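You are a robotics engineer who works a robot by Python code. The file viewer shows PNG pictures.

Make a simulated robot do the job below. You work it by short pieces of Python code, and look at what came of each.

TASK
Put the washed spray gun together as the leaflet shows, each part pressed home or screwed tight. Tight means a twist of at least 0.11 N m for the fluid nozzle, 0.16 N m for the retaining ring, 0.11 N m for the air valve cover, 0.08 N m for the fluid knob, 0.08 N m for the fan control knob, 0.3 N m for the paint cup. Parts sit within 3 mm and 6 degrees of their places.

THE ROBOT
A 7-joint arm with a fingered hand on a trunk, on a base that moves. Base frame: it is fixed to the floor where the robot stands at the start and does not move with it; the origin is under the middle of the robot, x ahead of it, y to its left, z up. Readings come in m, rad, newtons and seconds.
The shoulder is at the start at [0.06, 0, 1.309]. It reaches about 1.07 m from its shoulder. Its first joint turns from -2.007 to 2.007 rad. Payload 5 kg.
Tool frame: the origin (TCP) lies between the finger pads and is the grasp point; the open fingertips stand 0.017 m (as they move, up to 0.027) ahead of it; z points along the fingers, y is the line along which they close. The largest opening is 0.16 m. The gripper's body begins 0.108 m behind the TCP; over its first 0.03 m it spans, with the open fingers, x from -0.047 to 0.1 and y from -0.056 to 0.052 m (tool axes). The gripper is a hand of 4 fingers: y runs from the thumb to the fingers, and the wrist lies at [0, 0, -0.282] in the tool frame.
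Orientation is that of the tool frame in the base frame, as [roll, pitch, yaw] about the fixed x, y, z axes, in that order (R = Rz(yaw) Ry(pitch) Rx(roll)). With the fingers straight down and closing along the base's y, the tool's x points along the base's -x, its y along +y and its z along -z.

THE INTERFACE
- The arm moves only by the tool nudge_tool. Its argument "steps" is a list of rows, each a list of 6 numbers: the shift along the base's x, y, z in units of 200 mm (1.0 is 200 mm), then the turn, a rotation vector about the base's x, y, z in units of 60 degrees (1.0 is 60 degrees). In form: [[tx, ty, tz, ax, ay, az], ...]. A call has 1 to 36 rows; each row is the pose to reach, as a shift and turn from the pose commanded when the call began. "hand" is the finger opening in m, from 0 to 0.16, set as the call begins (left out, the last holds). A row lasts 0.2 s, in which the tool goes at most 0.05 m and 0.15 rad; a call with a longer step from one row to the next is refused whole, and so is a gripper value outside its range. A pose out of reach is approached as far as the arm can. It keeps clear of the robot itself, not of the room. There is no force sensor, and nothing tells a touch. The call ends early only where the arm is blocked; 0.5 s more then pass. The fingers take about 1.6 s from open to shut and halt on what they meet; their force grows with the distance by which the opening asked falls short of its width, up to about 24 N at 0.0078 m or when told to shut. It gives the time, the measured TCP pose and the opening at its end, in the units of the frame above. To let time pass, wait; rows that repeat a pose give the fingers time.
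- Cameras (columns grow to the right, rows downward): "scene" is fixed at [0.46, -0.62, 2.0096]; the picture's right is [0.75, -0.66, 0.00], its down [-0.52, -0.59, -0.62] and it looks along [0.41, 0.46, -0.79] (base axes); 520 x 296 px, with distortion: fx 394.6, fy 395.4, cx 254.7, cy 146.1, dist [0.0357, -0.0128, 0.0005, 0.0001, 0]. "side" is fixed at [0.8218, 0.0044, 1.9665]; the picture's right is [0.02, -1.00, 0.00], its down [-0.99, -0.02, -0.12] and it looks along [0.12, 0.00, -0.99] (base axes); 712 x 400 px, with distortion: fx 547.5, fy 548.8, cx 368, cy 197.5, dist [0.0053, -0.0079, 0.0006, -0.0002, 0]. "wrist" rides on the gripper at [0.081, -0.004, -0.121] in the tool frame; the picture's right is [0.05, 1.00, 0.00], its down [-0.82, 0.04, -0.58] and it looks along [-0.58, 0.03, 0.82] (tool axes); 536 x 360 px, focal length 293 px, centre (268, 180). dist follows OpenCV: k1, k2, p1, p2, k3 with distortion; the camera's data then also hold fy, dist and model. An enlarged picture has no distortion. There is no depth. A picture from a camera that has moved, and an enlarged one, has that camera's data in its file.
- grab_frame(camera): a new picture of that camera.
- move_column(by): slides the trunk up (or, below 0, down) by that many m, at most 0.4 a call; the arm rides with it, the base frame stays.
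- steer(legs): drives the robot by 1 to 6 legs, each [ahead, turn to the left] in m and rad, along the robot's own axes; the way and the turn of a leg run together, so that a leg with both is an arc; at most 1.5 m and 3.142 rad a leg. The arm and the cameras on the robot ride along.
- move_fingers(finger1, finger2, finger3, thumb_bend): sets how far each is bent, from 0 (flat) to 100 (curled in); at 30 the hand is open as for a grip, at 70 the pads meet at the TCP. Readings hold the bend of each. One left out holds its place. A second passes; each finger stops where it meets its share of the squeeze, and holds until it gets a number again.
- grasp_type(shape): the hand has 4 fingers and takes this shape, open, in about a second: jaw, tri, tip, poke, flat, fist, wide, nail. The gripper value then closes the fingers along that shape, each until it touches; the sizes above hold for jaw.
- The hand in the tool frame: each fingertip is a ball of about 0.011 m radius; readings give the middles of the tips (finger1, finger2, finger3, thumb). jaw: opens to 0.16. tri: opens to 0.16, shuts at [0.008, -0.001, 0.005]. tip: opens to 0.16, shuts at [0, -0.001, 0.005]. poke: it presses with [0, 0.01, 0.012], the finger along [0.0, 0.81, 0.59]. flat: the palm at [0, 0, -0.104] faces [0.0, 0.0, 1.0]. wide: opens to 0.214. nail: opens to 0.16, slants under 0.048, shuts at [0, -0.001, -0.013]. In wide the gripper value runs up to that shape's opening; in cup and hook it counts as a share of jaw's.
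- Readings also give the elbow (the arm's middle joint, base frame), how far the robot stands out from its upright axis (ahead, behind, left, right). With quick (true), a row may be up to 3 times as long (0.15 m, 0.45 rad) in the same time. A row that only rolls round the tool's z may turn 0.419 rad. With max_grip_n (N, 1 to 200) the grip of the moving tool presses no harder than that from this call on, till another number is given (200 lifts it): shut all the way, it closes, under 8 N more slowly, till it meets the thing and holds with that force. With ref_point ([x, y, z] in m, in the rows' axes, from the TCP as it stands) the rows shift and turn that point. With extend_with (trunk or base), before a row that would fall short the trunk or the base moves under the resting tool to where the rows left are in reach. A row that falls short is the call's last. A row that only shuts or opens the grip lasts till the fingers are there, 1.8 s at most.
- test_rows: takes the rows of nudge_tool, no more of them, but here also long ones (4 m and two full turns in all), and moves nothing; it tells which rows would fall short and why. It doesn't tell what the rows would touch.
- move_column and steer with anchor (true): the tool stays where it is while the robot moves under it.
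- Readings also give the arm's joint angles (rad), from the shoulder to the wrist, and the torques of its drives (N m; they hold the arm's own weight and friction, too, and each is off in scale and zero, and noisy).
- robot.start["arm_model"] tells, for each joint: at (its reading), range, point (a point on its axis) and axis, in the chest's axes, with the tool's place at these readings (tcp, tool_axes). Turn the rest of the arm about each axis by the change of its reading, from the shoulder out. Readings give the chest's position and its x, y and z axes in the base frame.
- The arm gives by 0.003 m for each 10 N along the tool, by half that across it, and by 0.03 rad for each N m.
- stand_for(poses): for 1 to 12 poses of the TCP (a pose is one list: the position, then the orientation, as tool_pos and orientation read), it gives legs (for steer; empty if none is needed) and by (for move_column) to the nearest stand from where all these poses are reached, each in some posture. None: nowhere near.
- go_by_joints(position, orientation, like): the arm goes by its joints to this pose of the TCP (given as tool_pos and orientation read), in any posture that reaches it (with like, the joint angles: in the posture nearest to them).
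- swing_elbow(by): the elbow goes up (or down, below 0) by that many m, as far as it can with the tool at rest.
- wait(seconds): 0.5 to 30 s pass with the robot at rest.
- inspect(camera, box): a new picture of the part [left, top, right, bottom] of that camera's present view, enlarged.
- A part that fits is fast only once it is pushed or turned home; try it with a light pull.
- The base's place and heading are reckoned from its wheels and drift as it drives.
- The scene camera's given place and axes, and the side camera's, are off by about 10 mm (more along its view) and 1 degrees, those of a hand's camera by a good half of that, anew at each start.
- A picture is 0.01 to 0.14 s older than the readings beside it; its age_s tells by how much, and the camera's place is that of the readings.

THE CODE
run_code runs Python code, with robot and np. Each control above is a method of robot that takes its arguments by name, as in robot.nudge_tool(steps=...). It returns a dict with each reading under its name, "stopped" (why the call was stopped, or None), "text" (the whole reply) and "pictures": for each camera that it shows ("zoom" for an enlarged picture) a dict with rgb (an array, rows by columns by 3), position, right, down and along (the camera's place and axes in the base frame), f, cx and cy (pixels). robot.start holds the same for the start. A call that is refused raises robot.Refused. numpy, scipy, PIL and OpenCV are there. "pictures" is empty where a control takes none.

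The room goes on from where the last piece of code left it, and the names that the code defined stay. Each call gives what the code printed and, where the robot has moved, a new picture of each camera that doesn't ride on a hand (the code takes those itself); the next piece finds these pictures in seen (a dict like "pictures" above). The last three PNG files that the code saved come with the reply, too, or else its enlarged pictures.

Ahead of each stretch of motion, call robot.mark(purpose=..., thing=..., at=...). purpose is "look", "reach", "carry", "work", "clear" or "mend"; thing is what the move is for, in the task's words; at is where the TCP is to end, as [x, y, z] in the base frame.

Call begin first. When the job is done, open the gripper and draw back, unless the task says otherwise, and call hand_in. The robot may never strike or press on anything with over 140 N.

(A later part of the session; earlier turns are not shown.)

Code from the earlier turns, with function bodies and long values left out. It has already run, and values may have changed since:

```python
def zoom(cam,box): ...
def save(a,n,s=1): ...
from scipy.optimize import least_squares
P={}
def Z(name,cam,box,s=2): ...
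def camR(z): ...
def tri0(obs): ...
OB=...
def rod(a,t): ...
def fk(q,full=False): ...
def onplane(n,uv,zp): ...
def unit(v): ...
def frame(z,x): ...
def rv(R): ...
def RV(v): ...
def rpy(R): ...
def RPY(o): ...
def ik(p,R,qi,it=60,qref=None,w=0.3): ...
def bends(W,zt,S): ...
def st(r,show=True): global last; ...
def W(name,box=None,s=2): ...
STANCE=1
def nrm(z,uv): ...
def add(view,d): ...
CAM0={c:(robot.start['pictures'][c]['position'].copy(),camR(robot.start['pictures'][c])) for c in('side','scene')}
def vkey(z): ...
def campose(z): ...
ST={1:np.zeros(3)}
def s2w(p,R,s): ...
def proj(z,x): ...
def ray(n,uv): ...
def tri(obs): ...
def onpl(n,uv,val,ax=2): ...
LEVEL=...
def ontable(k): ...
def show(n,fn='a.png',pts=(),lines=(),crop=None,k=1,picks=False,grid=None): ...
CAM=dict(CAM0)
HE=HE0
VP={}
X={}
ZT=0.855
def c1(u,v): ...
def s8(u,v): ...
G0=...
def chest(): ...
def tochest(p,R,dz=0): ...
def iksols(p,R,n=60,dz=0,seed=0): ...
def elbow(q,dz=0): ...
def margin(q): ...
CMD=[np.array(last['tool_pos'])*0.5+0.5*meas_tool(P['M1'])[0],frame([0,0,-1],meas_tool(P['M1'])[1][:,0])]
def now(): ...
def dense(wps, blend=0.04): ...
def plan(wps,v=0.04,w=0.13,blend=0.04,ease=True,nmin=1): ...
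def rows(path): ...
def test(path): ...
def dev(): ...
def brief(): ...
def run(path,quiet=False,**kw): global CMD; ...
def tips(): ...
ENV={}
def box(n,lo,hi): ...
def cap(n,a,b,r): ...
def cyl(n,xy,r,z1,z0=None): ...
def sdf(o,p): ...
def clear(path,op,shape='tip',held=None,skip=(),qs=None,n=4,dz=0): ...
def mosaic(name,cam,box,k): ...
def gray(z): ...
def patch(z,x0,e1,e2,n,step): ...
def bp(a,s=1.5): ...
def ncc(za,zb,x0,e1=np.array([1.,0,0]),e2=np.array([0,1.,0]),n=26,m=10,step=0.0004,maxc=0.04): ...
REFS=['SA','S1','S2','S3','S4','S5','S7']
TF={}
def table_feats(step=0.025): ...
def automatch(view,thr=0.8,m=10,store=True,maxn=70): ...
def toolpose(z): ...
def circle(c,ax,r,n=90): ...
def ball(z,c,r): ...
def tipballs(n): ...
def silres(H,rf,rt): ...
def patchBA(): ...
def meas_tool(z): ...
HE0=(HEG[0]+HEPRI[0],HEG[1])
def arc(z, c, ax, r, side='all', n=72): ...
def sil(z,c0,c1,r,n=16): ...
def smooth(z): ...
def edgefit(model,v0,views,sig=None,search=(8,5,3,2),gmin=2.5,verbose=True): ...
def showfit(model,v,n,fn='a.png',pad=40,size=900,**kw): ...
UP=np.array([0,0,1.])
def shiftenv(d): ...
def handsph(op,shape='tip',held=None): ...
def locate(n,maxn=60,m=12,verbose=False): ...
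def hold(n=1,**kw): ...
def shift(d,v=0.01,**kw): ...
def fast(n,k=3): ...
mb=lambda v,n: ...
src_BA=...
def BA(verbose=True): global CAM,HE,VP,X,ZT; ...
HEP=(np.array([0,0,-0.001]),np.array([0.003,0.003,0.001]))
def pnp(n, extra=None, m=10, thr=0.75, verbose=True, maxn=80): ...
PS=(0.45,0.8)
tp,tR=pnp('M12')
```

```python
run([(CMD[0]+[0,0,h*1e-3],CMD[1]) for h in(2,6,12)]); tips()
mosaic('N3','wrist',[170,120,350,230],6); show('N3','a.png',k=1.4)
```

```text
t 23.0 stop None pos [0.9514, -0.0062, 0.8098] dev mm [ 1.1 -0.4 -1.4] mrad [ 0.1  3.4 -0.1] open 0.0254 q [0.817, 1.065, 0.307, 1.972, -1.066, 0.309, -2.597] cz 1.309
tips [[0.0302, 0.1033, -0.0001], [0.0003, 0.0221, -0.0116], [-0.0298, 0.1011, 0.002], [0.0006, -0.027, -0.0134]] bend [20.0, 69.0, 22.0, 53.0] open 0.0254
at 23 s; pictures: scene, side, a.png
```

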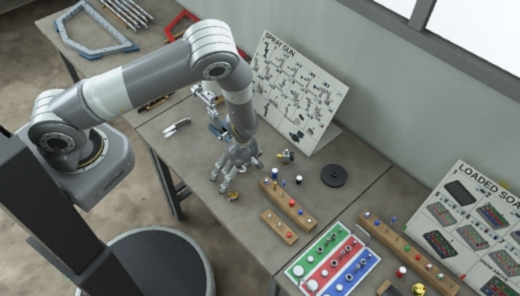

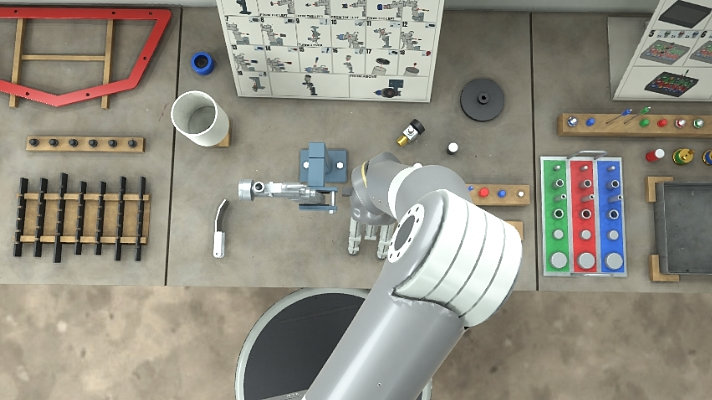

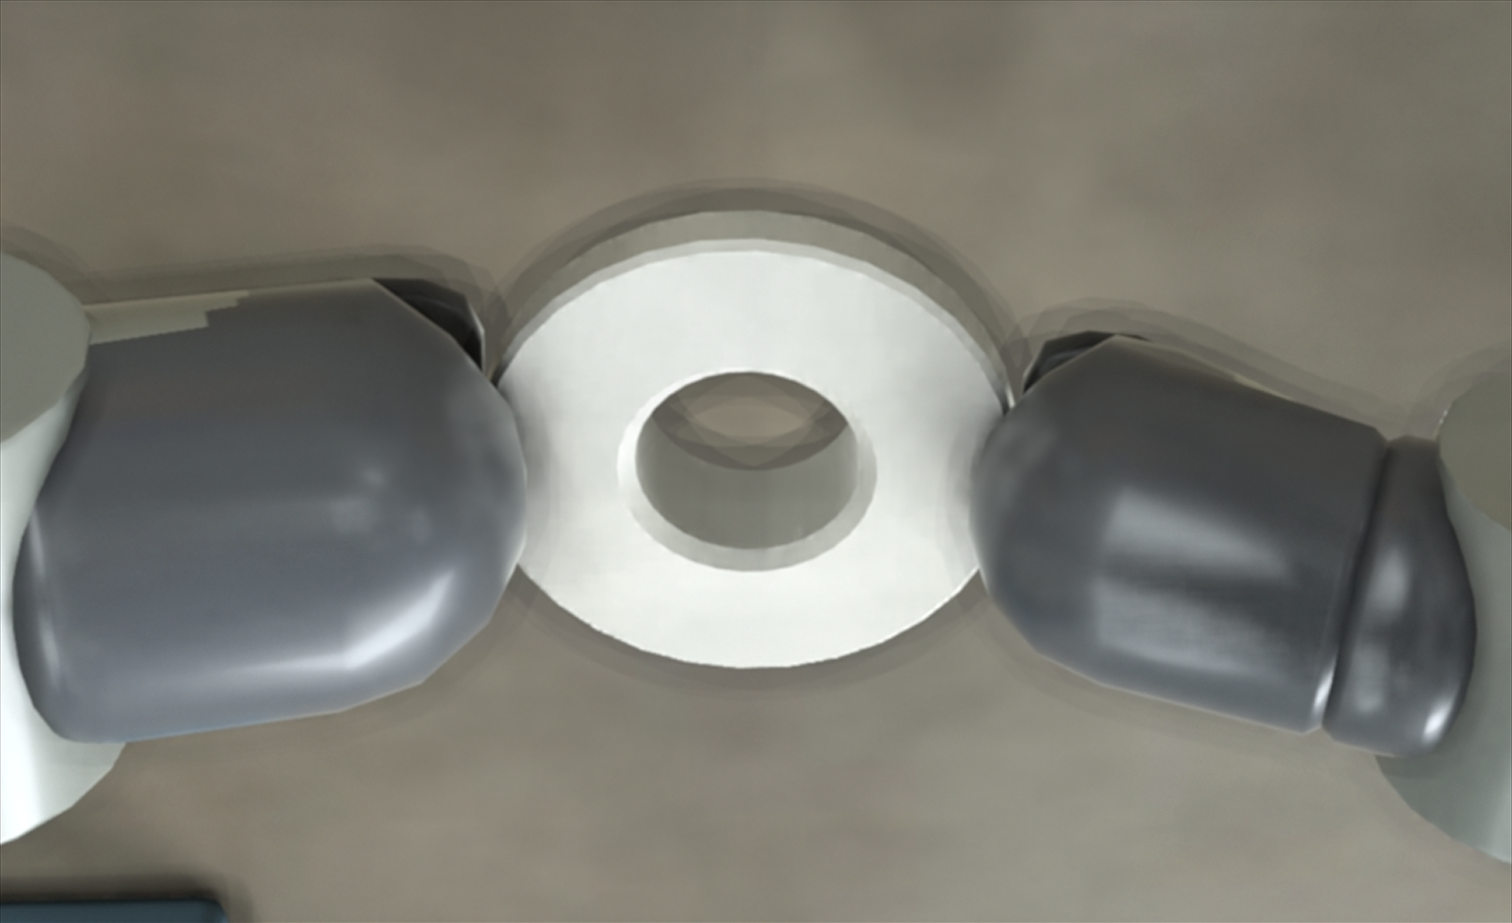

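```python
robot.mark(purpose='carry',thing='baffle',at=[0.941,0.215,1.063])
run([(CMD[0]+[0,-0.1e-3*h,h*1e-3],CMD[1]) for h in(3,7,11,15,18)]); tips()
mosaic('N4','wrist',[170,120,350,230],6); show('N4','a.png',k=1.4)
```

```text
t 24.3 stop None pos [0.9532, -0.0086, 0.8286] dev mm [ 2.9 -1.  -0.6] mrad [-2.   2.6 -0.1] open 0.0253 q [0.841, 1.025, 0.337, 1.998, -1.058, 0.337, -2.621] cz 1.3091
tips [[0.0303, 0.1007, 0.0008], [0.0001, 0.0235, -0.0116], [-0.0297, 0.1001, 0.0026], [0.0006, -0.027, -0.0134]] bend [22.0, 69.0, 23.0, 53.0] open 0.0253
at 24 s; pictures: scene, side, a.png
```

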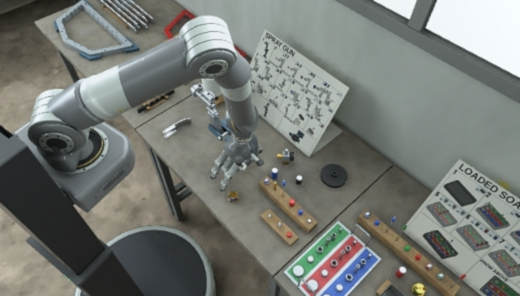

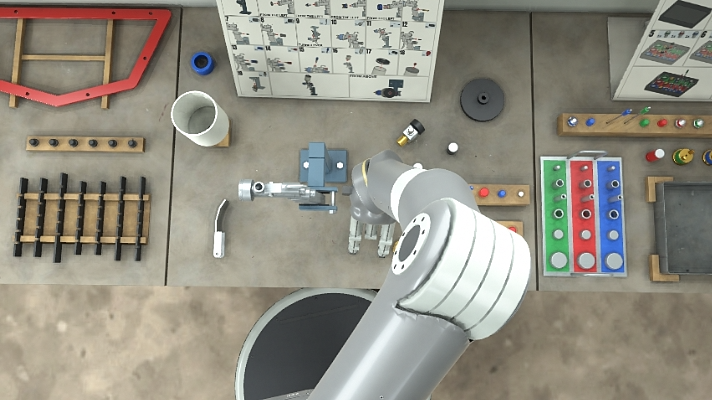

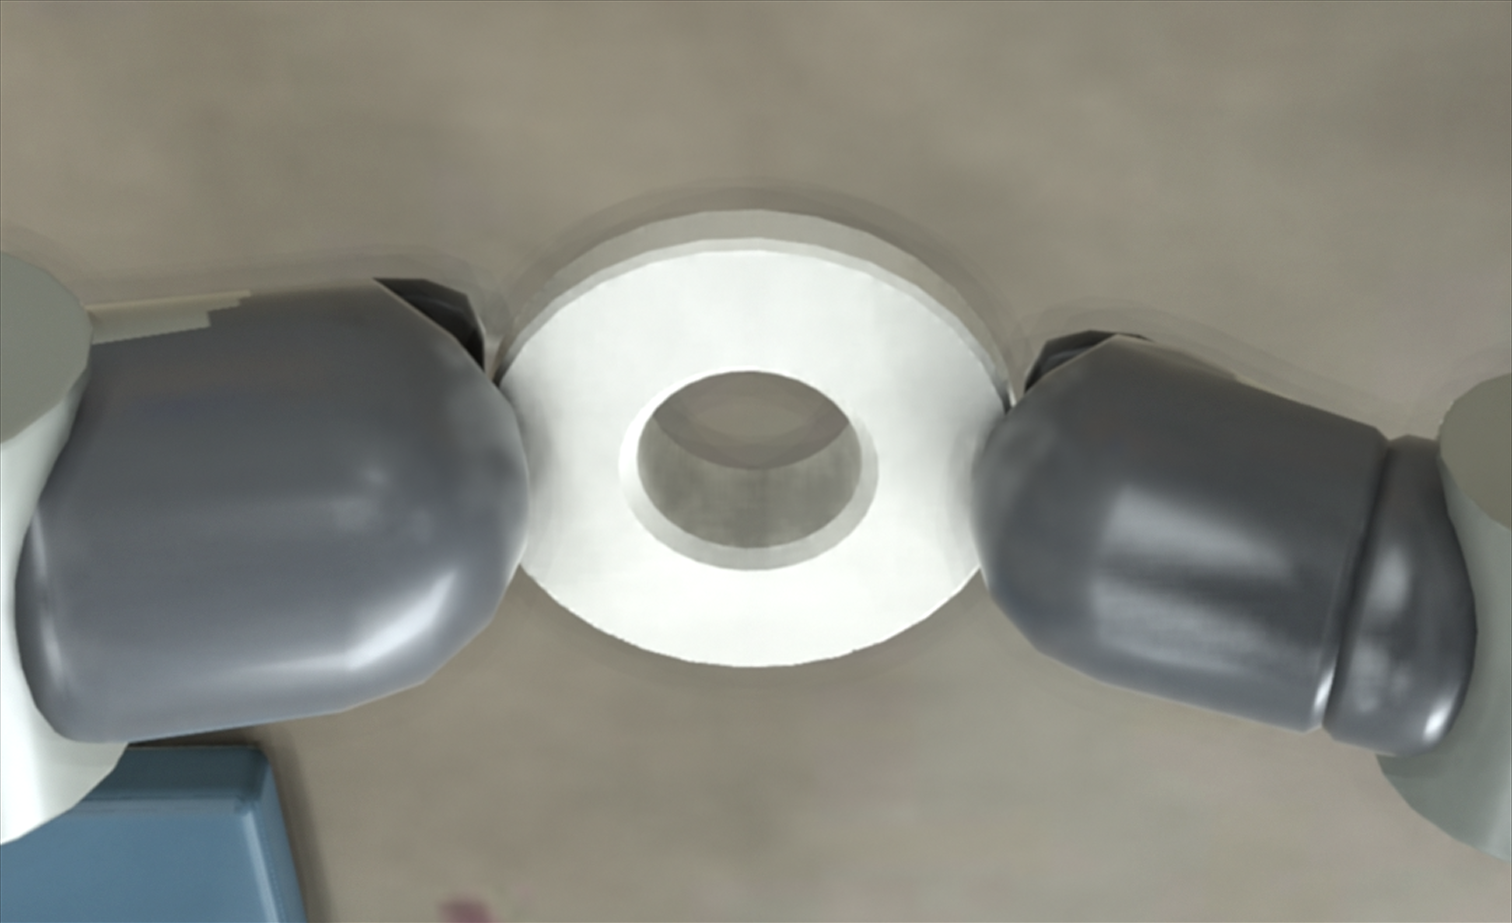

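```python
def axis(v,base=np.array([0,0,1.])):
    return RV([v[0]/1000,v[1]/1000,0])@base
def inhand(model):
    # model(v,zt) gives curves in tool coordinates; zt is a stand-in view that sits in the tool frame
    def m(v,n):
        tp,tR=toolpose(n) if P[n]['cam']=='wrist' else toolpose(P[n]['with']); p,R=campose(n)
        zt={'cam':'_t'}; CAM['_t']=(tR.T@(p-tp),tR.T@R)
        return [c@tR.T+tp for c in model(v,zt)]
    return m
def bafm(v,z):
    c=v[:3]/1000;a=axis(v[3:5]); return [arc(z,c+a*0.0005,a,0.0165,(130,230)),arc(z,c+a*v[5]/1000,a,0.0165,(-45,45)),arc(z,c+a*0.0005,a,0.0165,(-45,45)),arc(z,c+a*v[7]/1000,a,v[6]/1000,(110,250),n=120),arc(z,c+a*v[8]/1000,a,v[6]/1000,(140,220),n=120)]
vh=edgefit(inhand(bafm),[-0.3,-1.5,-7.5,0,50,3.5,7,1,8],['N4'],sig=[3,3,3,100,100,1,1,0.3,1],search=(14,8,5,3))
showfit(inhand(bafm),vh,'N4',size=1000)
GP={k:tri(o)[0] for k,o in G0.items()}
for k in GP: print(k,GP[k])
YA=np.array([0,1.,0])
def headm(v,n):
    c=v[:3]/1000; return sil(n,c-YA*0.008,c-YA*0.019,v[3]/1000)+[arc(n,c-YA*v[4]/1000,YA,v[3]/1000,(-70,70)),arc(n,c,YA,v[5]/1000,(-50,50))]
vhead=edgefit(headm,[940.8,217.5,1062,18.4,21,17.8],['S8','C1','SA'],search=(4,3,2))
showfit(headm,vhead,'C1','b.png');showfit(headm,vhead,'S8','c.png')
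```

```text
fit [-0.28 -1.13 -8.89  4.61 56.73  3.49  6.86  1.03  8.99] inl 127 / 128 med 0.21 sd [0.21 0.01 0.31 1.86 4.08 0.05 0.05 0.07 0.11]
cupport [0.9414 0.1769 1.1041]
fanport [0.9411 0.1133 1.0905]
midport [0.94   0.1072 1.0636]
lowport [0.9414 0.0938 1.0321]
clampN [0.9214 0.0592 0.9679]
clampF [0.9623 0.0596 0.9691]
clampNL [0.9212 0.1291 0.9668]
pinhole [0.9298 0.1608 1.0818]
hooktip [0.9413 0.0998 1.1134]
fit [ 941.67  215.24 1060.41   18.3    19.3    18.21] inl 202 / 240 med 0.29 sd [0.06 0.1  0.32 0.03 0.12 0.38]
at 24 s; pictures: a.png, b.png, c.png
```

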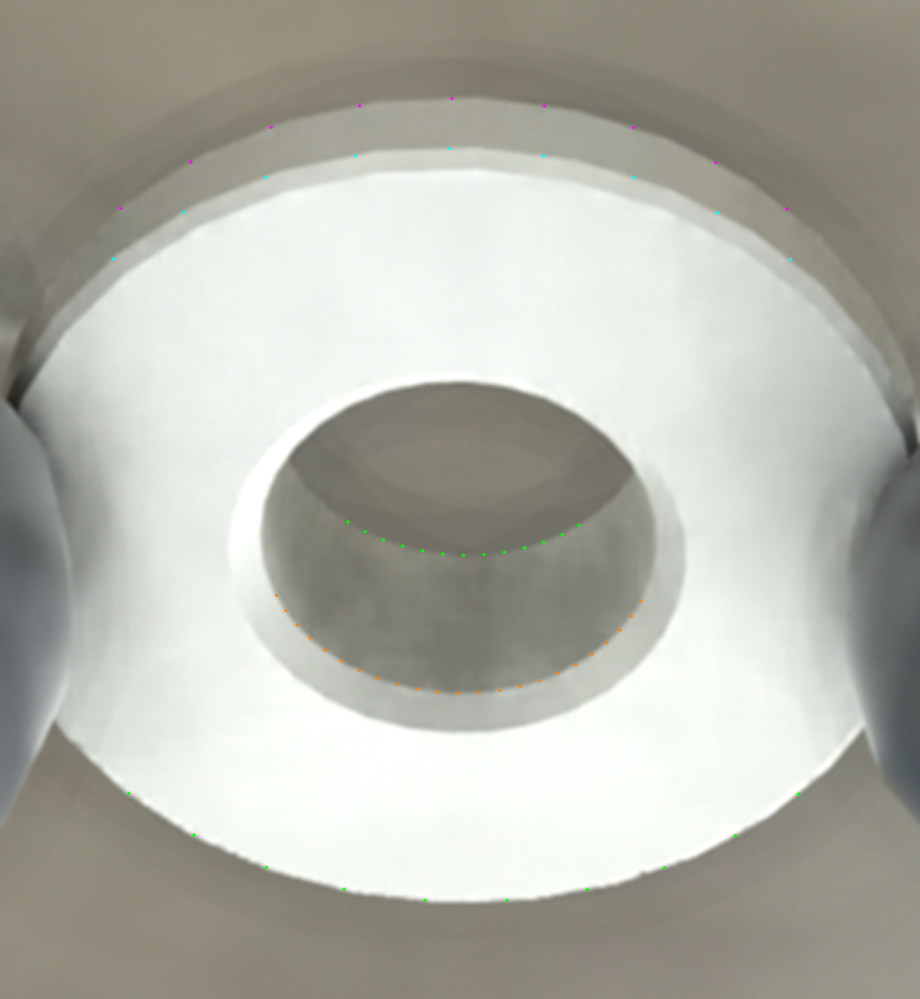

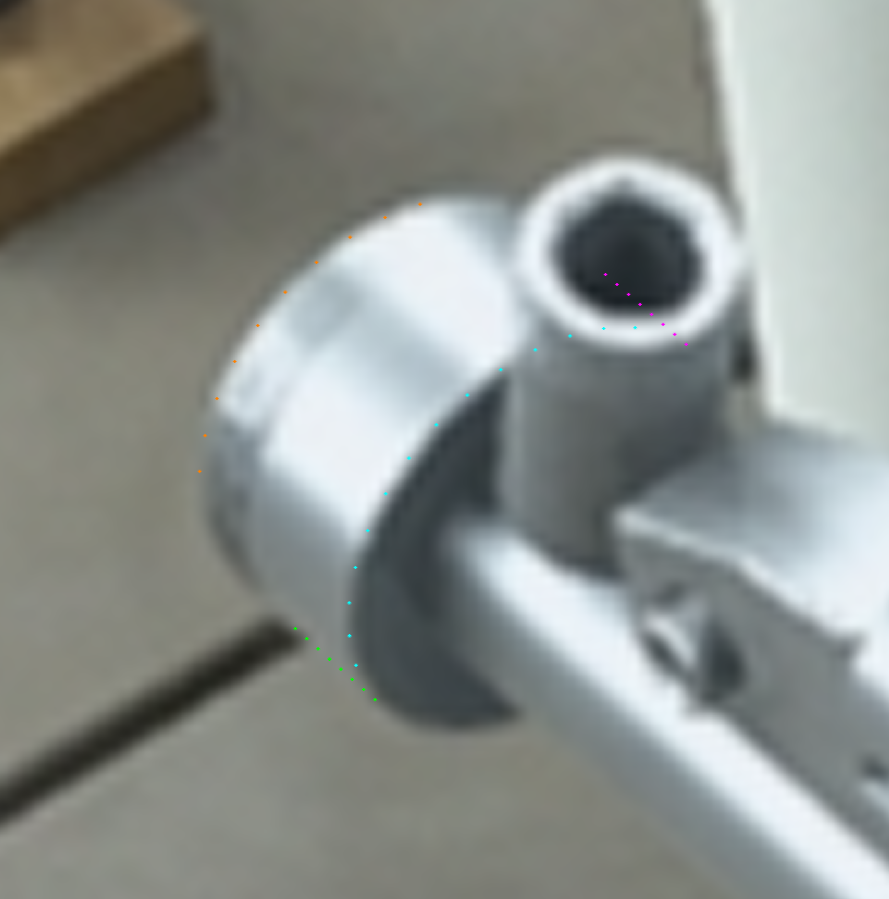

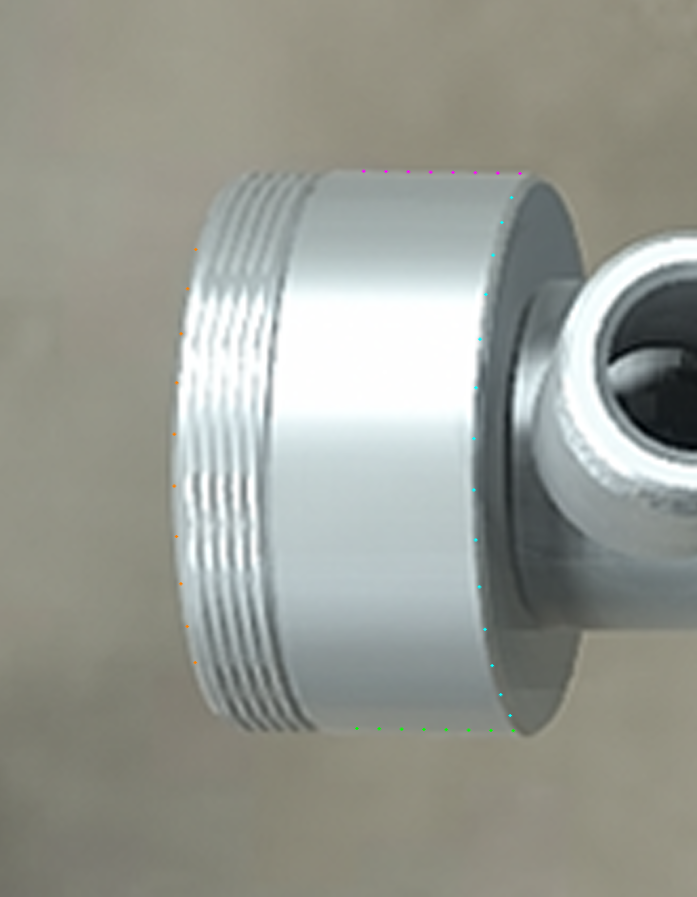

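```python
def align(a_tool,a_world,x_world):
    return frame(a_world,x_world)@frame(a_tool,[1,0,0]).T
def jpath(qa,qb,n=40,dz=0):
    c,A=chest(); qs=[qa+(qb-qa)*t for t in np.linspace(0,1,n)]; out=[]
    for q in qs: p,R=fk(q); out.append((c+[0,0,dz]+A@p,A@R))
    return out,qs
def iknear(p,R,qref,dz=0):
    pc,Rc=tochest(p,R,dz); return ik(pc,Rc,np.array(qref,float),it=60,qref=np.array(qref,float))
def simik(path,q,dz=0):
    qs=[];es=[]
    for p,R in path:
        pc,Rc=tochest(p,R,dz); q,e=ik(pc,Rc,q,it=20); qs.append(q);es.append(e)
    return np.array(qs),np.array(es)
ENV.pop('baffle')
HEADC=np.array([0.9414,0.2157,1.062])
ab=axis(vh[3:5]); cb=vh[:3]/1000
RA=align(ab,-YA,[-0.2,0,1]); pA=HEADC+YA*(0.009+0.04)-RA@cb
qn=np.array(last['joint angles'])
qA,e=iknear(pA,RA,[-0.95,1.4,-0.6,1.4,-1.1,2.05,-2.75]); print(qA,e,elbow(qA))
# lift in front of the stand first, then swing by the joints
R1=RV([np.radians(-10),0,0])@frame([0,0,-1],[-0.45,-0.9,0])
lift=plan([(CMD[0]+[-0.005,-0.012,0.05],CMD[1]),([0.86,-0.03,0.98],R1),([0.82,0.0,1.06],R1)],v=0.035,blend=0.06)
ql,el=simik(lift,qn); print(len(lift),test(lift),ql[-1],el.max(),clear(lift,0.03,qs=ql))
pth,qs=jpath(ql[-1],qA); print(clear(pth,0.03,qs=qs)); print(np.array([p for p,R in pth])[::4].round(3))
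```

```text
[-0.9706  1.3278 -0.5768  1.4495 -1.0664  1.985  -2.6974] 2.526119017197336e-16 [0.6837 0.4623 1.3701]
10 every row is in reach [ 0.8347  0.1991  0.4076  2.5488 -0.7406  0.516  -2.4582] 3.7894790792745794e-05 [('clamp', 'backbox', 0, 10), ('aircap', 'f1', 0, 23), ('clampbolt', 'body', 0, 28), ('table', 'thumb', 0, 28)]
[('fanb', 'body', 18, -35), ('head', 'body', 26, -35), ('hook', 'wrist', 18, -31), ('cupport', 'wrist', 22, -26)]
[[0.82  0.    1.06 ]
 [0.835 0.01  1.047]
 [0.847 0.018 1.034]
 [0.859 0.027 1.023]
 [0.872 0.036 1.016]
 [0.887 0.05  1.015]
 [0.905 0.07  1.019]
 [0.924 0.102 1.028]
 [0.938 0.147 1.04 ]
 [0.945 0.205 1.053]]
at 24 s; pictures: scene, side
```

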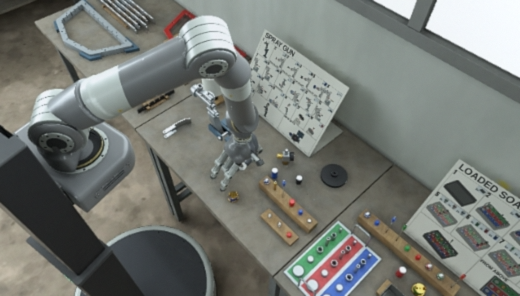

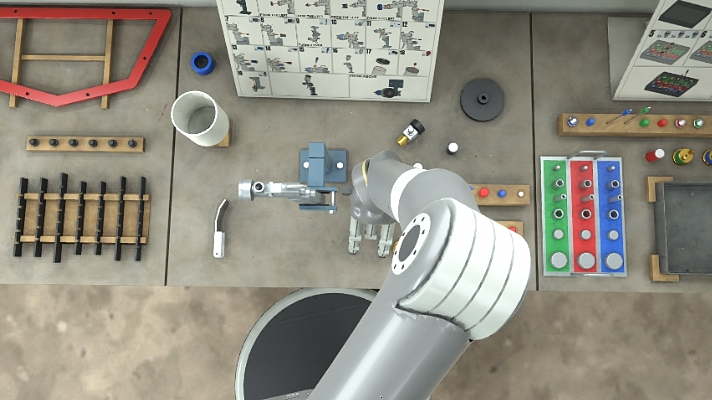

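```python
def slerp(Ra,Rb,t): return RV(t*rv(Rb@Ra.T))@Ra
R0_=CMD[1]
wp=[(CMD[0]+[-0.004,-0.008,0.045],R0_),([0.845,-0.005,0.93],slerp(R0_,RA,0.05)),([0.825,0.12,0.975],slerp(R0_,RA,0.3)),([0.86,0.265,1.03],slerp(R0_,RA,0.72)),(pA+[-0.005,0.03,0],RA),(pA,RA)]
pth=plan(wp,v=0.035,w=0.11,blend=0.07); ql,el=simik(pth,qn); print(len(pth),test(pth),el.max(),clear(pth,0.03,qs=ql,n=6)); print(ql[::2].round(2))
```

```text
20 every row is in reach 8.52957665195858e-05 [('clamp', 'backbox', 0, 9), ('head', 'thumb', 19, 22), ('aircap', 'f1', 0, 24), ('clampbolt', 'body', 0, 28), ('table', 'thumb', 0, 30), ('handle', 'backbox', 0, 31)]
[[ 0.88  0.99  0.37  2.02 -1.05  0.37 -2.66]
 [ 0.89  0.81  0.35  2.21 -1.06  0.33 -2.6 ]
 [ 0.65  0.63  0.15  2.42 -1.15  0.18 -2.31]
 [ 0.02  0.56 -0.13  2.52 -1.21  0.24 -1.86]
 [-0.24  0.56 -0.02  2.45 -1.1   0.61 -1.81]
 [-0.41  0.66  0.04  2.26 -1.05  0.99 -1.89]
 [-0.56  0.8   0.03  2.03 -1.07  1.36 -2.01]
 [-0.68  0.95 -0.04  1.78 -1.14  1.71 -2.2 ]
 [-0.75  1.12 -0.16  1.55 -1.27  2.01 -2.44]
 [-0.78  1.25 -0.28  1.42 -1.38  2.17 -2.63]]
at 24 s; pictures: scene, side
```

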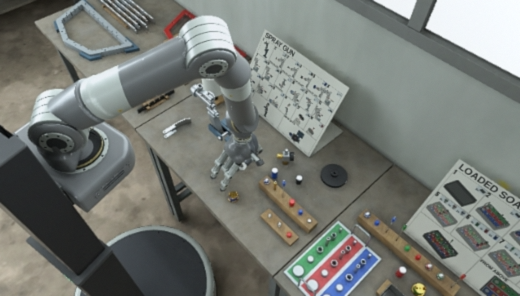

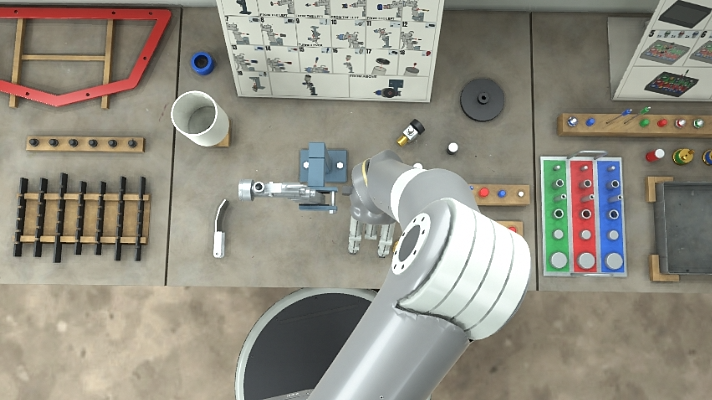

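```python
pth=plan(wp,v=0.03,w=0.09,blend=0.07)
run(pth); tips(); print(last['elbow'])
fast('A1'); tp,tR=locate('A1',verbose=True)
show('A1','a.png',lines=[circle(HEADC,YA,0.0183)])
```

```text
t 29.5 stop None pos [0.9407, 0.2556, 1.0614] dev mm [ 0.4 -0.2 -0.1] mrad [ 0.2 -0.5 -1.6] open 0.0245 q [-0.674, 1.216, -0.143, 1.447, -1.529, 2.244, -2.594] cz 1.3094
tips [[0.0293, 0.1001, 0.0023], [-0.0006, 0.0208, -0.0131], [-0.0297, 0.1001, 0.0026], [-0.0007, -0.0257, -0.0135]] bend [23.0, 71.0, 23.0, 54.0] open 0.0245
[0.7624, 0.4051, 1.4041]
n 723 rms 0.62 med 0.35 ZT 0.8 +- 0.0002 HE [ 0.     -0.0002 -0.0003 -0.0006 -0.0083 -0.0089] +- [0.0003 0.0002 0.0003 0.0004 0.0003 0.0007] ST {1: array([0., 0., 0.])}
worst [(('filter', 'M1'), 3.6), (('plate_b', 'M1'), 3.5), (('plate_c', 'M1'), 3.2), (('rack2D', 'M1'), 3.2), (('fan', 'M1'), 2.8), (('plate_c', 'C1'), 2.6)]
view res (mm, mrad)
[[ 0.71  0.1   0.14 -0.5  -0.47  1.18]
 [-0.26  0.48  0.12  0.4   0.46 -0.18]
 [ 0.12 -0.09  0.54 -0.55 -0.58 -1.02]
 [-0.42  1.02  0.4  -0.75 -0.11  0.8 ]
 [-0.44 -0.64 -0.   -0.09 -0.16 -0.16]
 [ 0.45  0.19 -0.7  -0.15 -0.32 -0.17]
 [-0.29 -0.21  0.06  0.14  0.25  0.03]
 [ 0.31  0.16  0.19  0.51  0.17 -0.65]
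 [ 0.43  0.17 -0.07  0.67  0.   -0.83]
 [-0.19 -0.93 -0.25 -0.06 -0.94  1.47]
 [-0.42 -0.26 -0.4  -0.19  0.4  -0.69]]
side [-0.0062 -0.0018  0.0017] [-0.13   -0.1386 -0.2283]
scene [-0.0032 -0.0019 -0.0053] [-0.9334  0.5879 -0.4789]
A1 matches 51 vis-meas [ 0.12 -0.09  0.54] [-0.6 -0.6 -1. ] vis-cmd [0.04 0.79 0.66] [ 0.8 -1.2 -2.3]
at 30 s; pictures: scene, side, a.png
```

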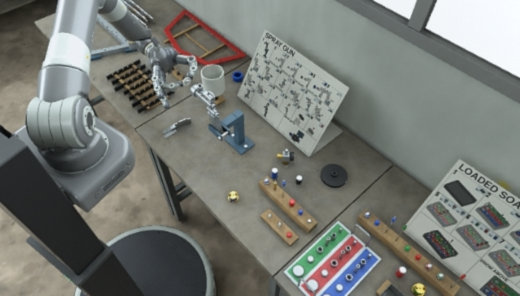

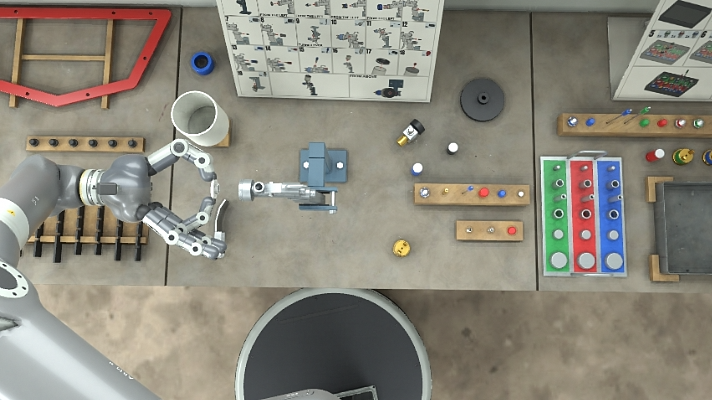

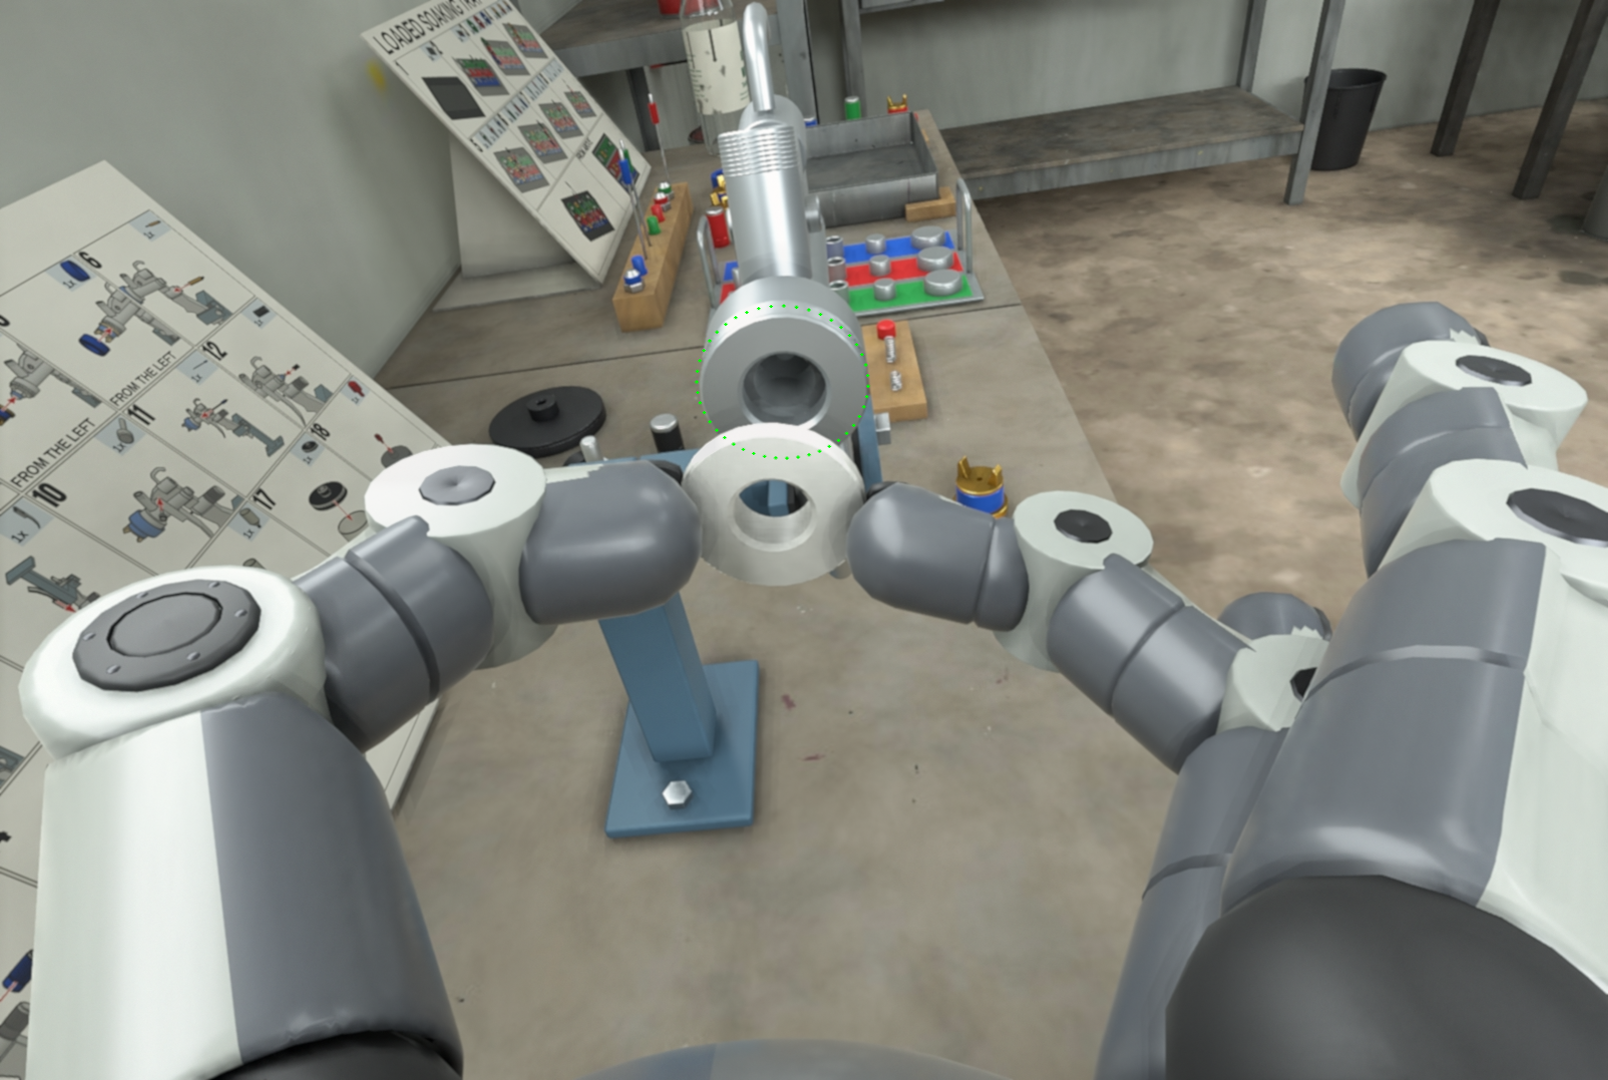

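```python
def around(name,cam,x,rad,k=6):
    b=robot.start['pictures'][cam]
    if cam=='wrist':
        z0=W('tmp'); uv=proj(z0,np.array(x))/2; D=np.linalg.norm(campose(z0)[0]-x)
    else: uv=proj({'cam':cam,'f':b['f'],'cx':b['cx'],'cy':b['cy'],'s':1},np.array(x)); D=np.linalg.norm(CAM[cam][0]-x)
    rad=np.broadcast_to(rad,2); h=rad*b['f']/D
    return mosaic(name,cam,[uv[0]-h[0],uv[1]-h[1],uv[0]+h[0],uv[1]+h[1]],k)
mosaic('A1z','wrist',[217,85,304,200],6); show('A1z','a.png',k=1.6)
around('A1s','side',[0.941,0.235,1.062],[0.08,0.048]); P['A1s']['with']='A1'; show('A1s','b.png',k=2.4)
around('A1c','scene',[0.941,0.235,1.062],[0.09,0.07]); P['A1c']['with']='A1'; show('A1c','c.png',k=4)
mosaic('SB','side',[345,70,545,290],6);mosaic('CB','scene',[215,135,355,255],6);mosaic('CC','scene',[190,58,277,160],6);mosaic('SC','side',[160,40,279,160],6)
REFS=['SB']+REFS+['SC']; table_feats(); print(len(TF))
```

```text
303
at 30 s; pictures: a.png, b.png, c.png
```

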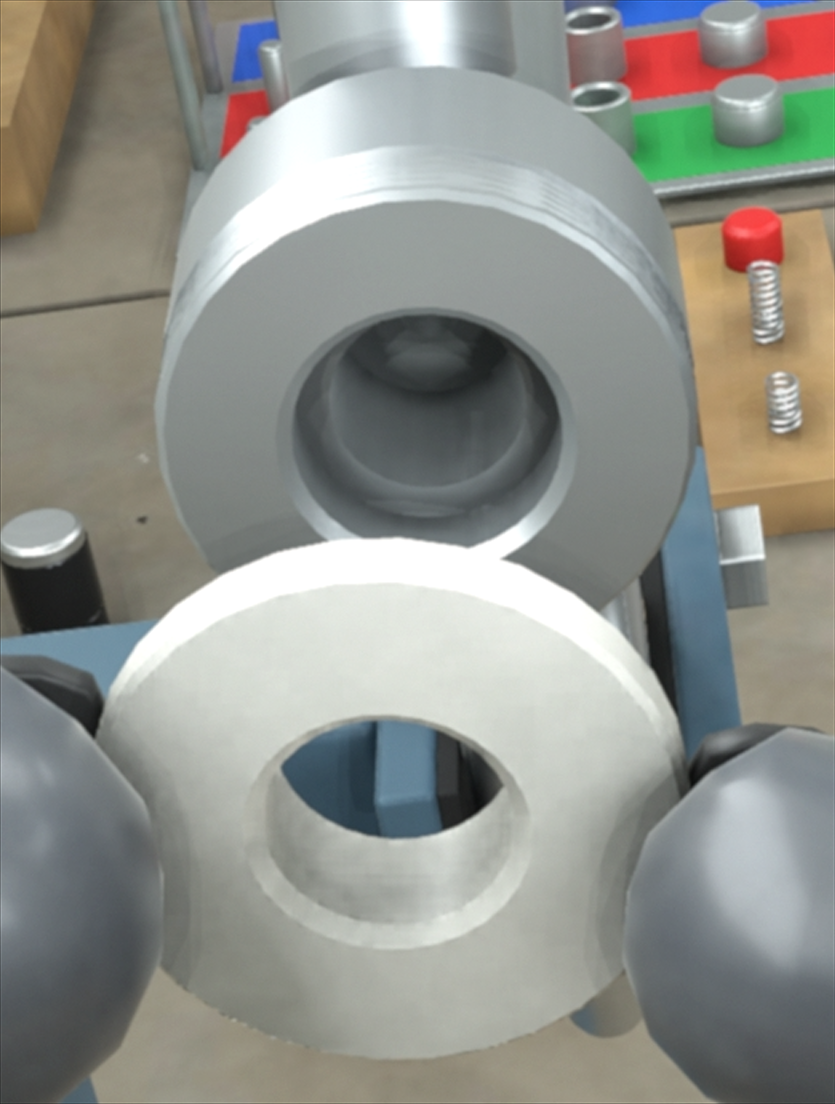

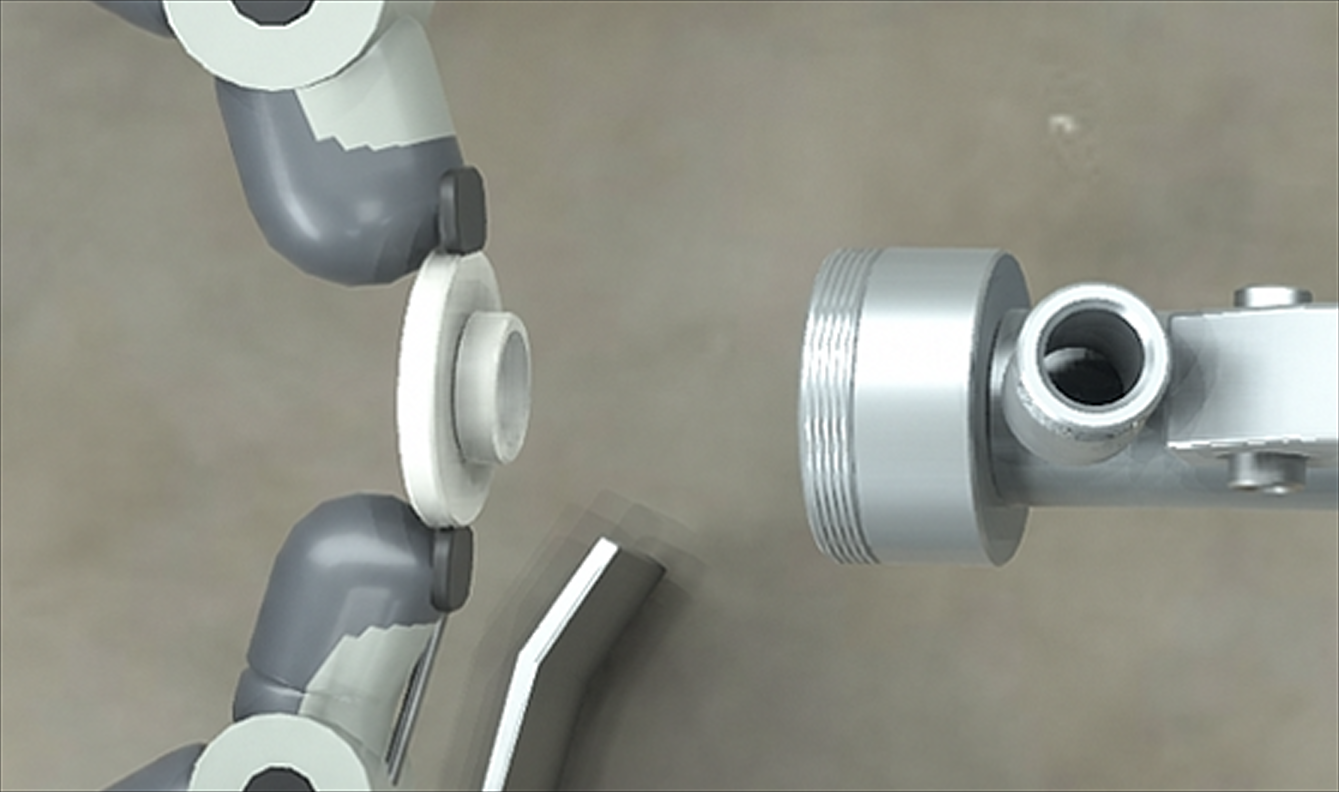

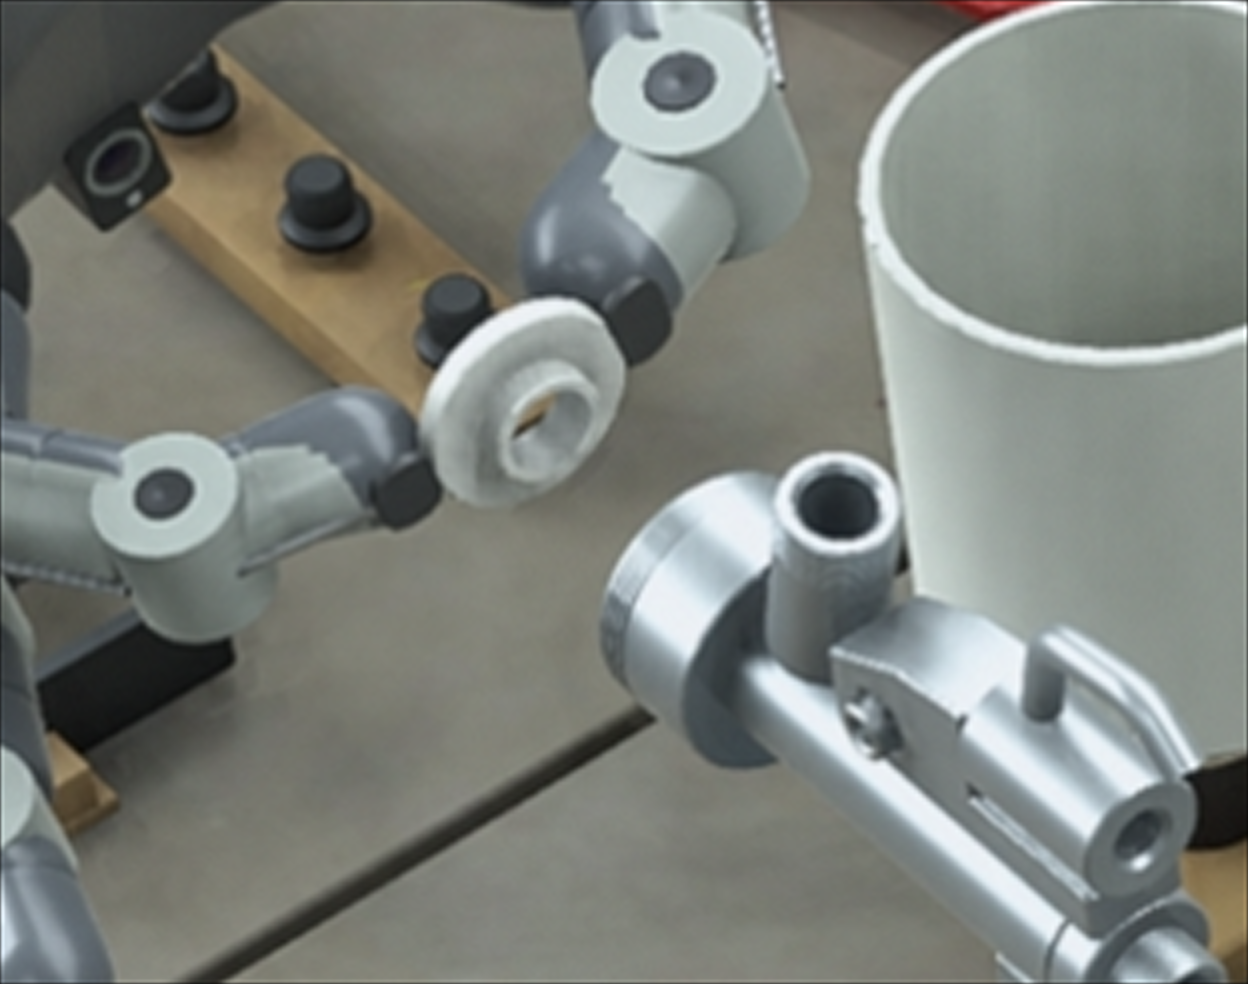

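```python
def ax2(base,a,b):
    base=unit(base); e1=unit(np.cross(base,UP)) if abs(base[2])<0.9 else np.array([1.,0,0]); e1=e1*np.sign(e1[np.abs(e1).argmax()]); e2=np.cross(base,e1); e2=e2*np.sign(e2[np.abs(e2).argmax()])
    return unit(base+e1*a/1000+e2*b/1000)
def headm(v,n):
    c=v[:3]/1000; R_=v[3]/1000; cam=P[n]['cam']
    if cam=='wrist': return [arc(n,c,YA,v[5]/1000,(-60,60)),arc(n,c-YA*v[7]/1000,YA,v[6]/1000,(100,140),n=140),arc(n,c-YA*v[7]/1000,YA,v[6]/1000,(220,260),n=140),arc(n,c-YA*v[4]/1000,YA,R_,(-60,60)),arc(n,c-YA*0.0005,YA,R_,(85,125)),arc(n,c-YA*0.0005,YA,R_,(-125,-85))]
    if cam=='side': return sil(n,c-YA*0.008,c-YA*0.018,R_)+[arc(n,c-YA*v[4]/1000,YA,R_,(-70,70)),arc(n,c-YA*0.0005,YA,R_,(-50,50))]
    return [arc(n,c-YA*v[4]/1000,YA,R_,(0,70)),arc(n,c-YA*0.0005,YA,R_,(-60,60))]
vhead=edgefit(headm,[941,216,1062,18.4,20,17.9,9.2,1.0],['A1z','A1s','A1c'],sig=[3,3,3,1,1,1,1,0.2],search=(6,4,3,2))
def bafw(v,n):
    c=v[:3]/1000;a=ax2(-YA,*v[3:5]); cam=P[n]['cam']
    if cam=='wrist': return [arc(n,c+a*0.0005,a,0.0165,(135,225)),arc(n,c+a*0.0035,a,0.0165,(-45,45)),arc(n,c+a*0.009,a,0.00686,(140,220),n=120),arc(n,c+a*0.001,a,0.00686,(-40,40),n=120)]
    L=[arc(n,c+a*0.0005,a,0.0165,(-55,55))]
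    if cam=='side': L+=sil(n,c+a*0.0045,c+a*0.0085,v[5]/1000,n=13)+[arc(n,c+a*0.0085,a,v[5]/1000,(120,240))]
    else: L+=[arc(n,c+a*0.0035,a,0.0165,(120,240))]
    return L
tp,tR=toolpose('A1'); c0=tp+tR@(cb+[0,0,0.001])
vbw=edgefit(bafw,np.r_[c0*1000,0,0,9],['A1z','A1s','A1c'],sig=[3,3,3,100,100,1],search=(10,6,4,3,2))
im=[show(n,None,lines=headm(vhead,n)+bafw(vbw,n),k=k) for n,k in(('A1z',1.5),('A1s',2.4),('A1c',3.5))]
for a,f in zip(im,'abc'): save(a,f+'.png')
print('in hand',tR.T@(vbw[:3]/1000-tp),tR.T@ax2(-YA,*vbw[3:5]))
```

```text
fit [ 941.09  215.55 1061.02   18.31   19.71   18.57    9.09   -0.52] inl 120 / 224 med 0.5 sd [0.02 0.06 0.05 0.03 0.07 0.06 0.06 0.19]
fit [ 941.73  263.39 1062.67  -19.56 -145.75    8.82] inl 75 / 206 med 0.71 sd [0.04 0.05 0.04 5.24 4.2  0.05]
in hand [-0.0002 -0.0014 -0.0068] [-0.0809  0.0404  0.9959]
at 30 s; pictures: a.png, b.png, c.png
```

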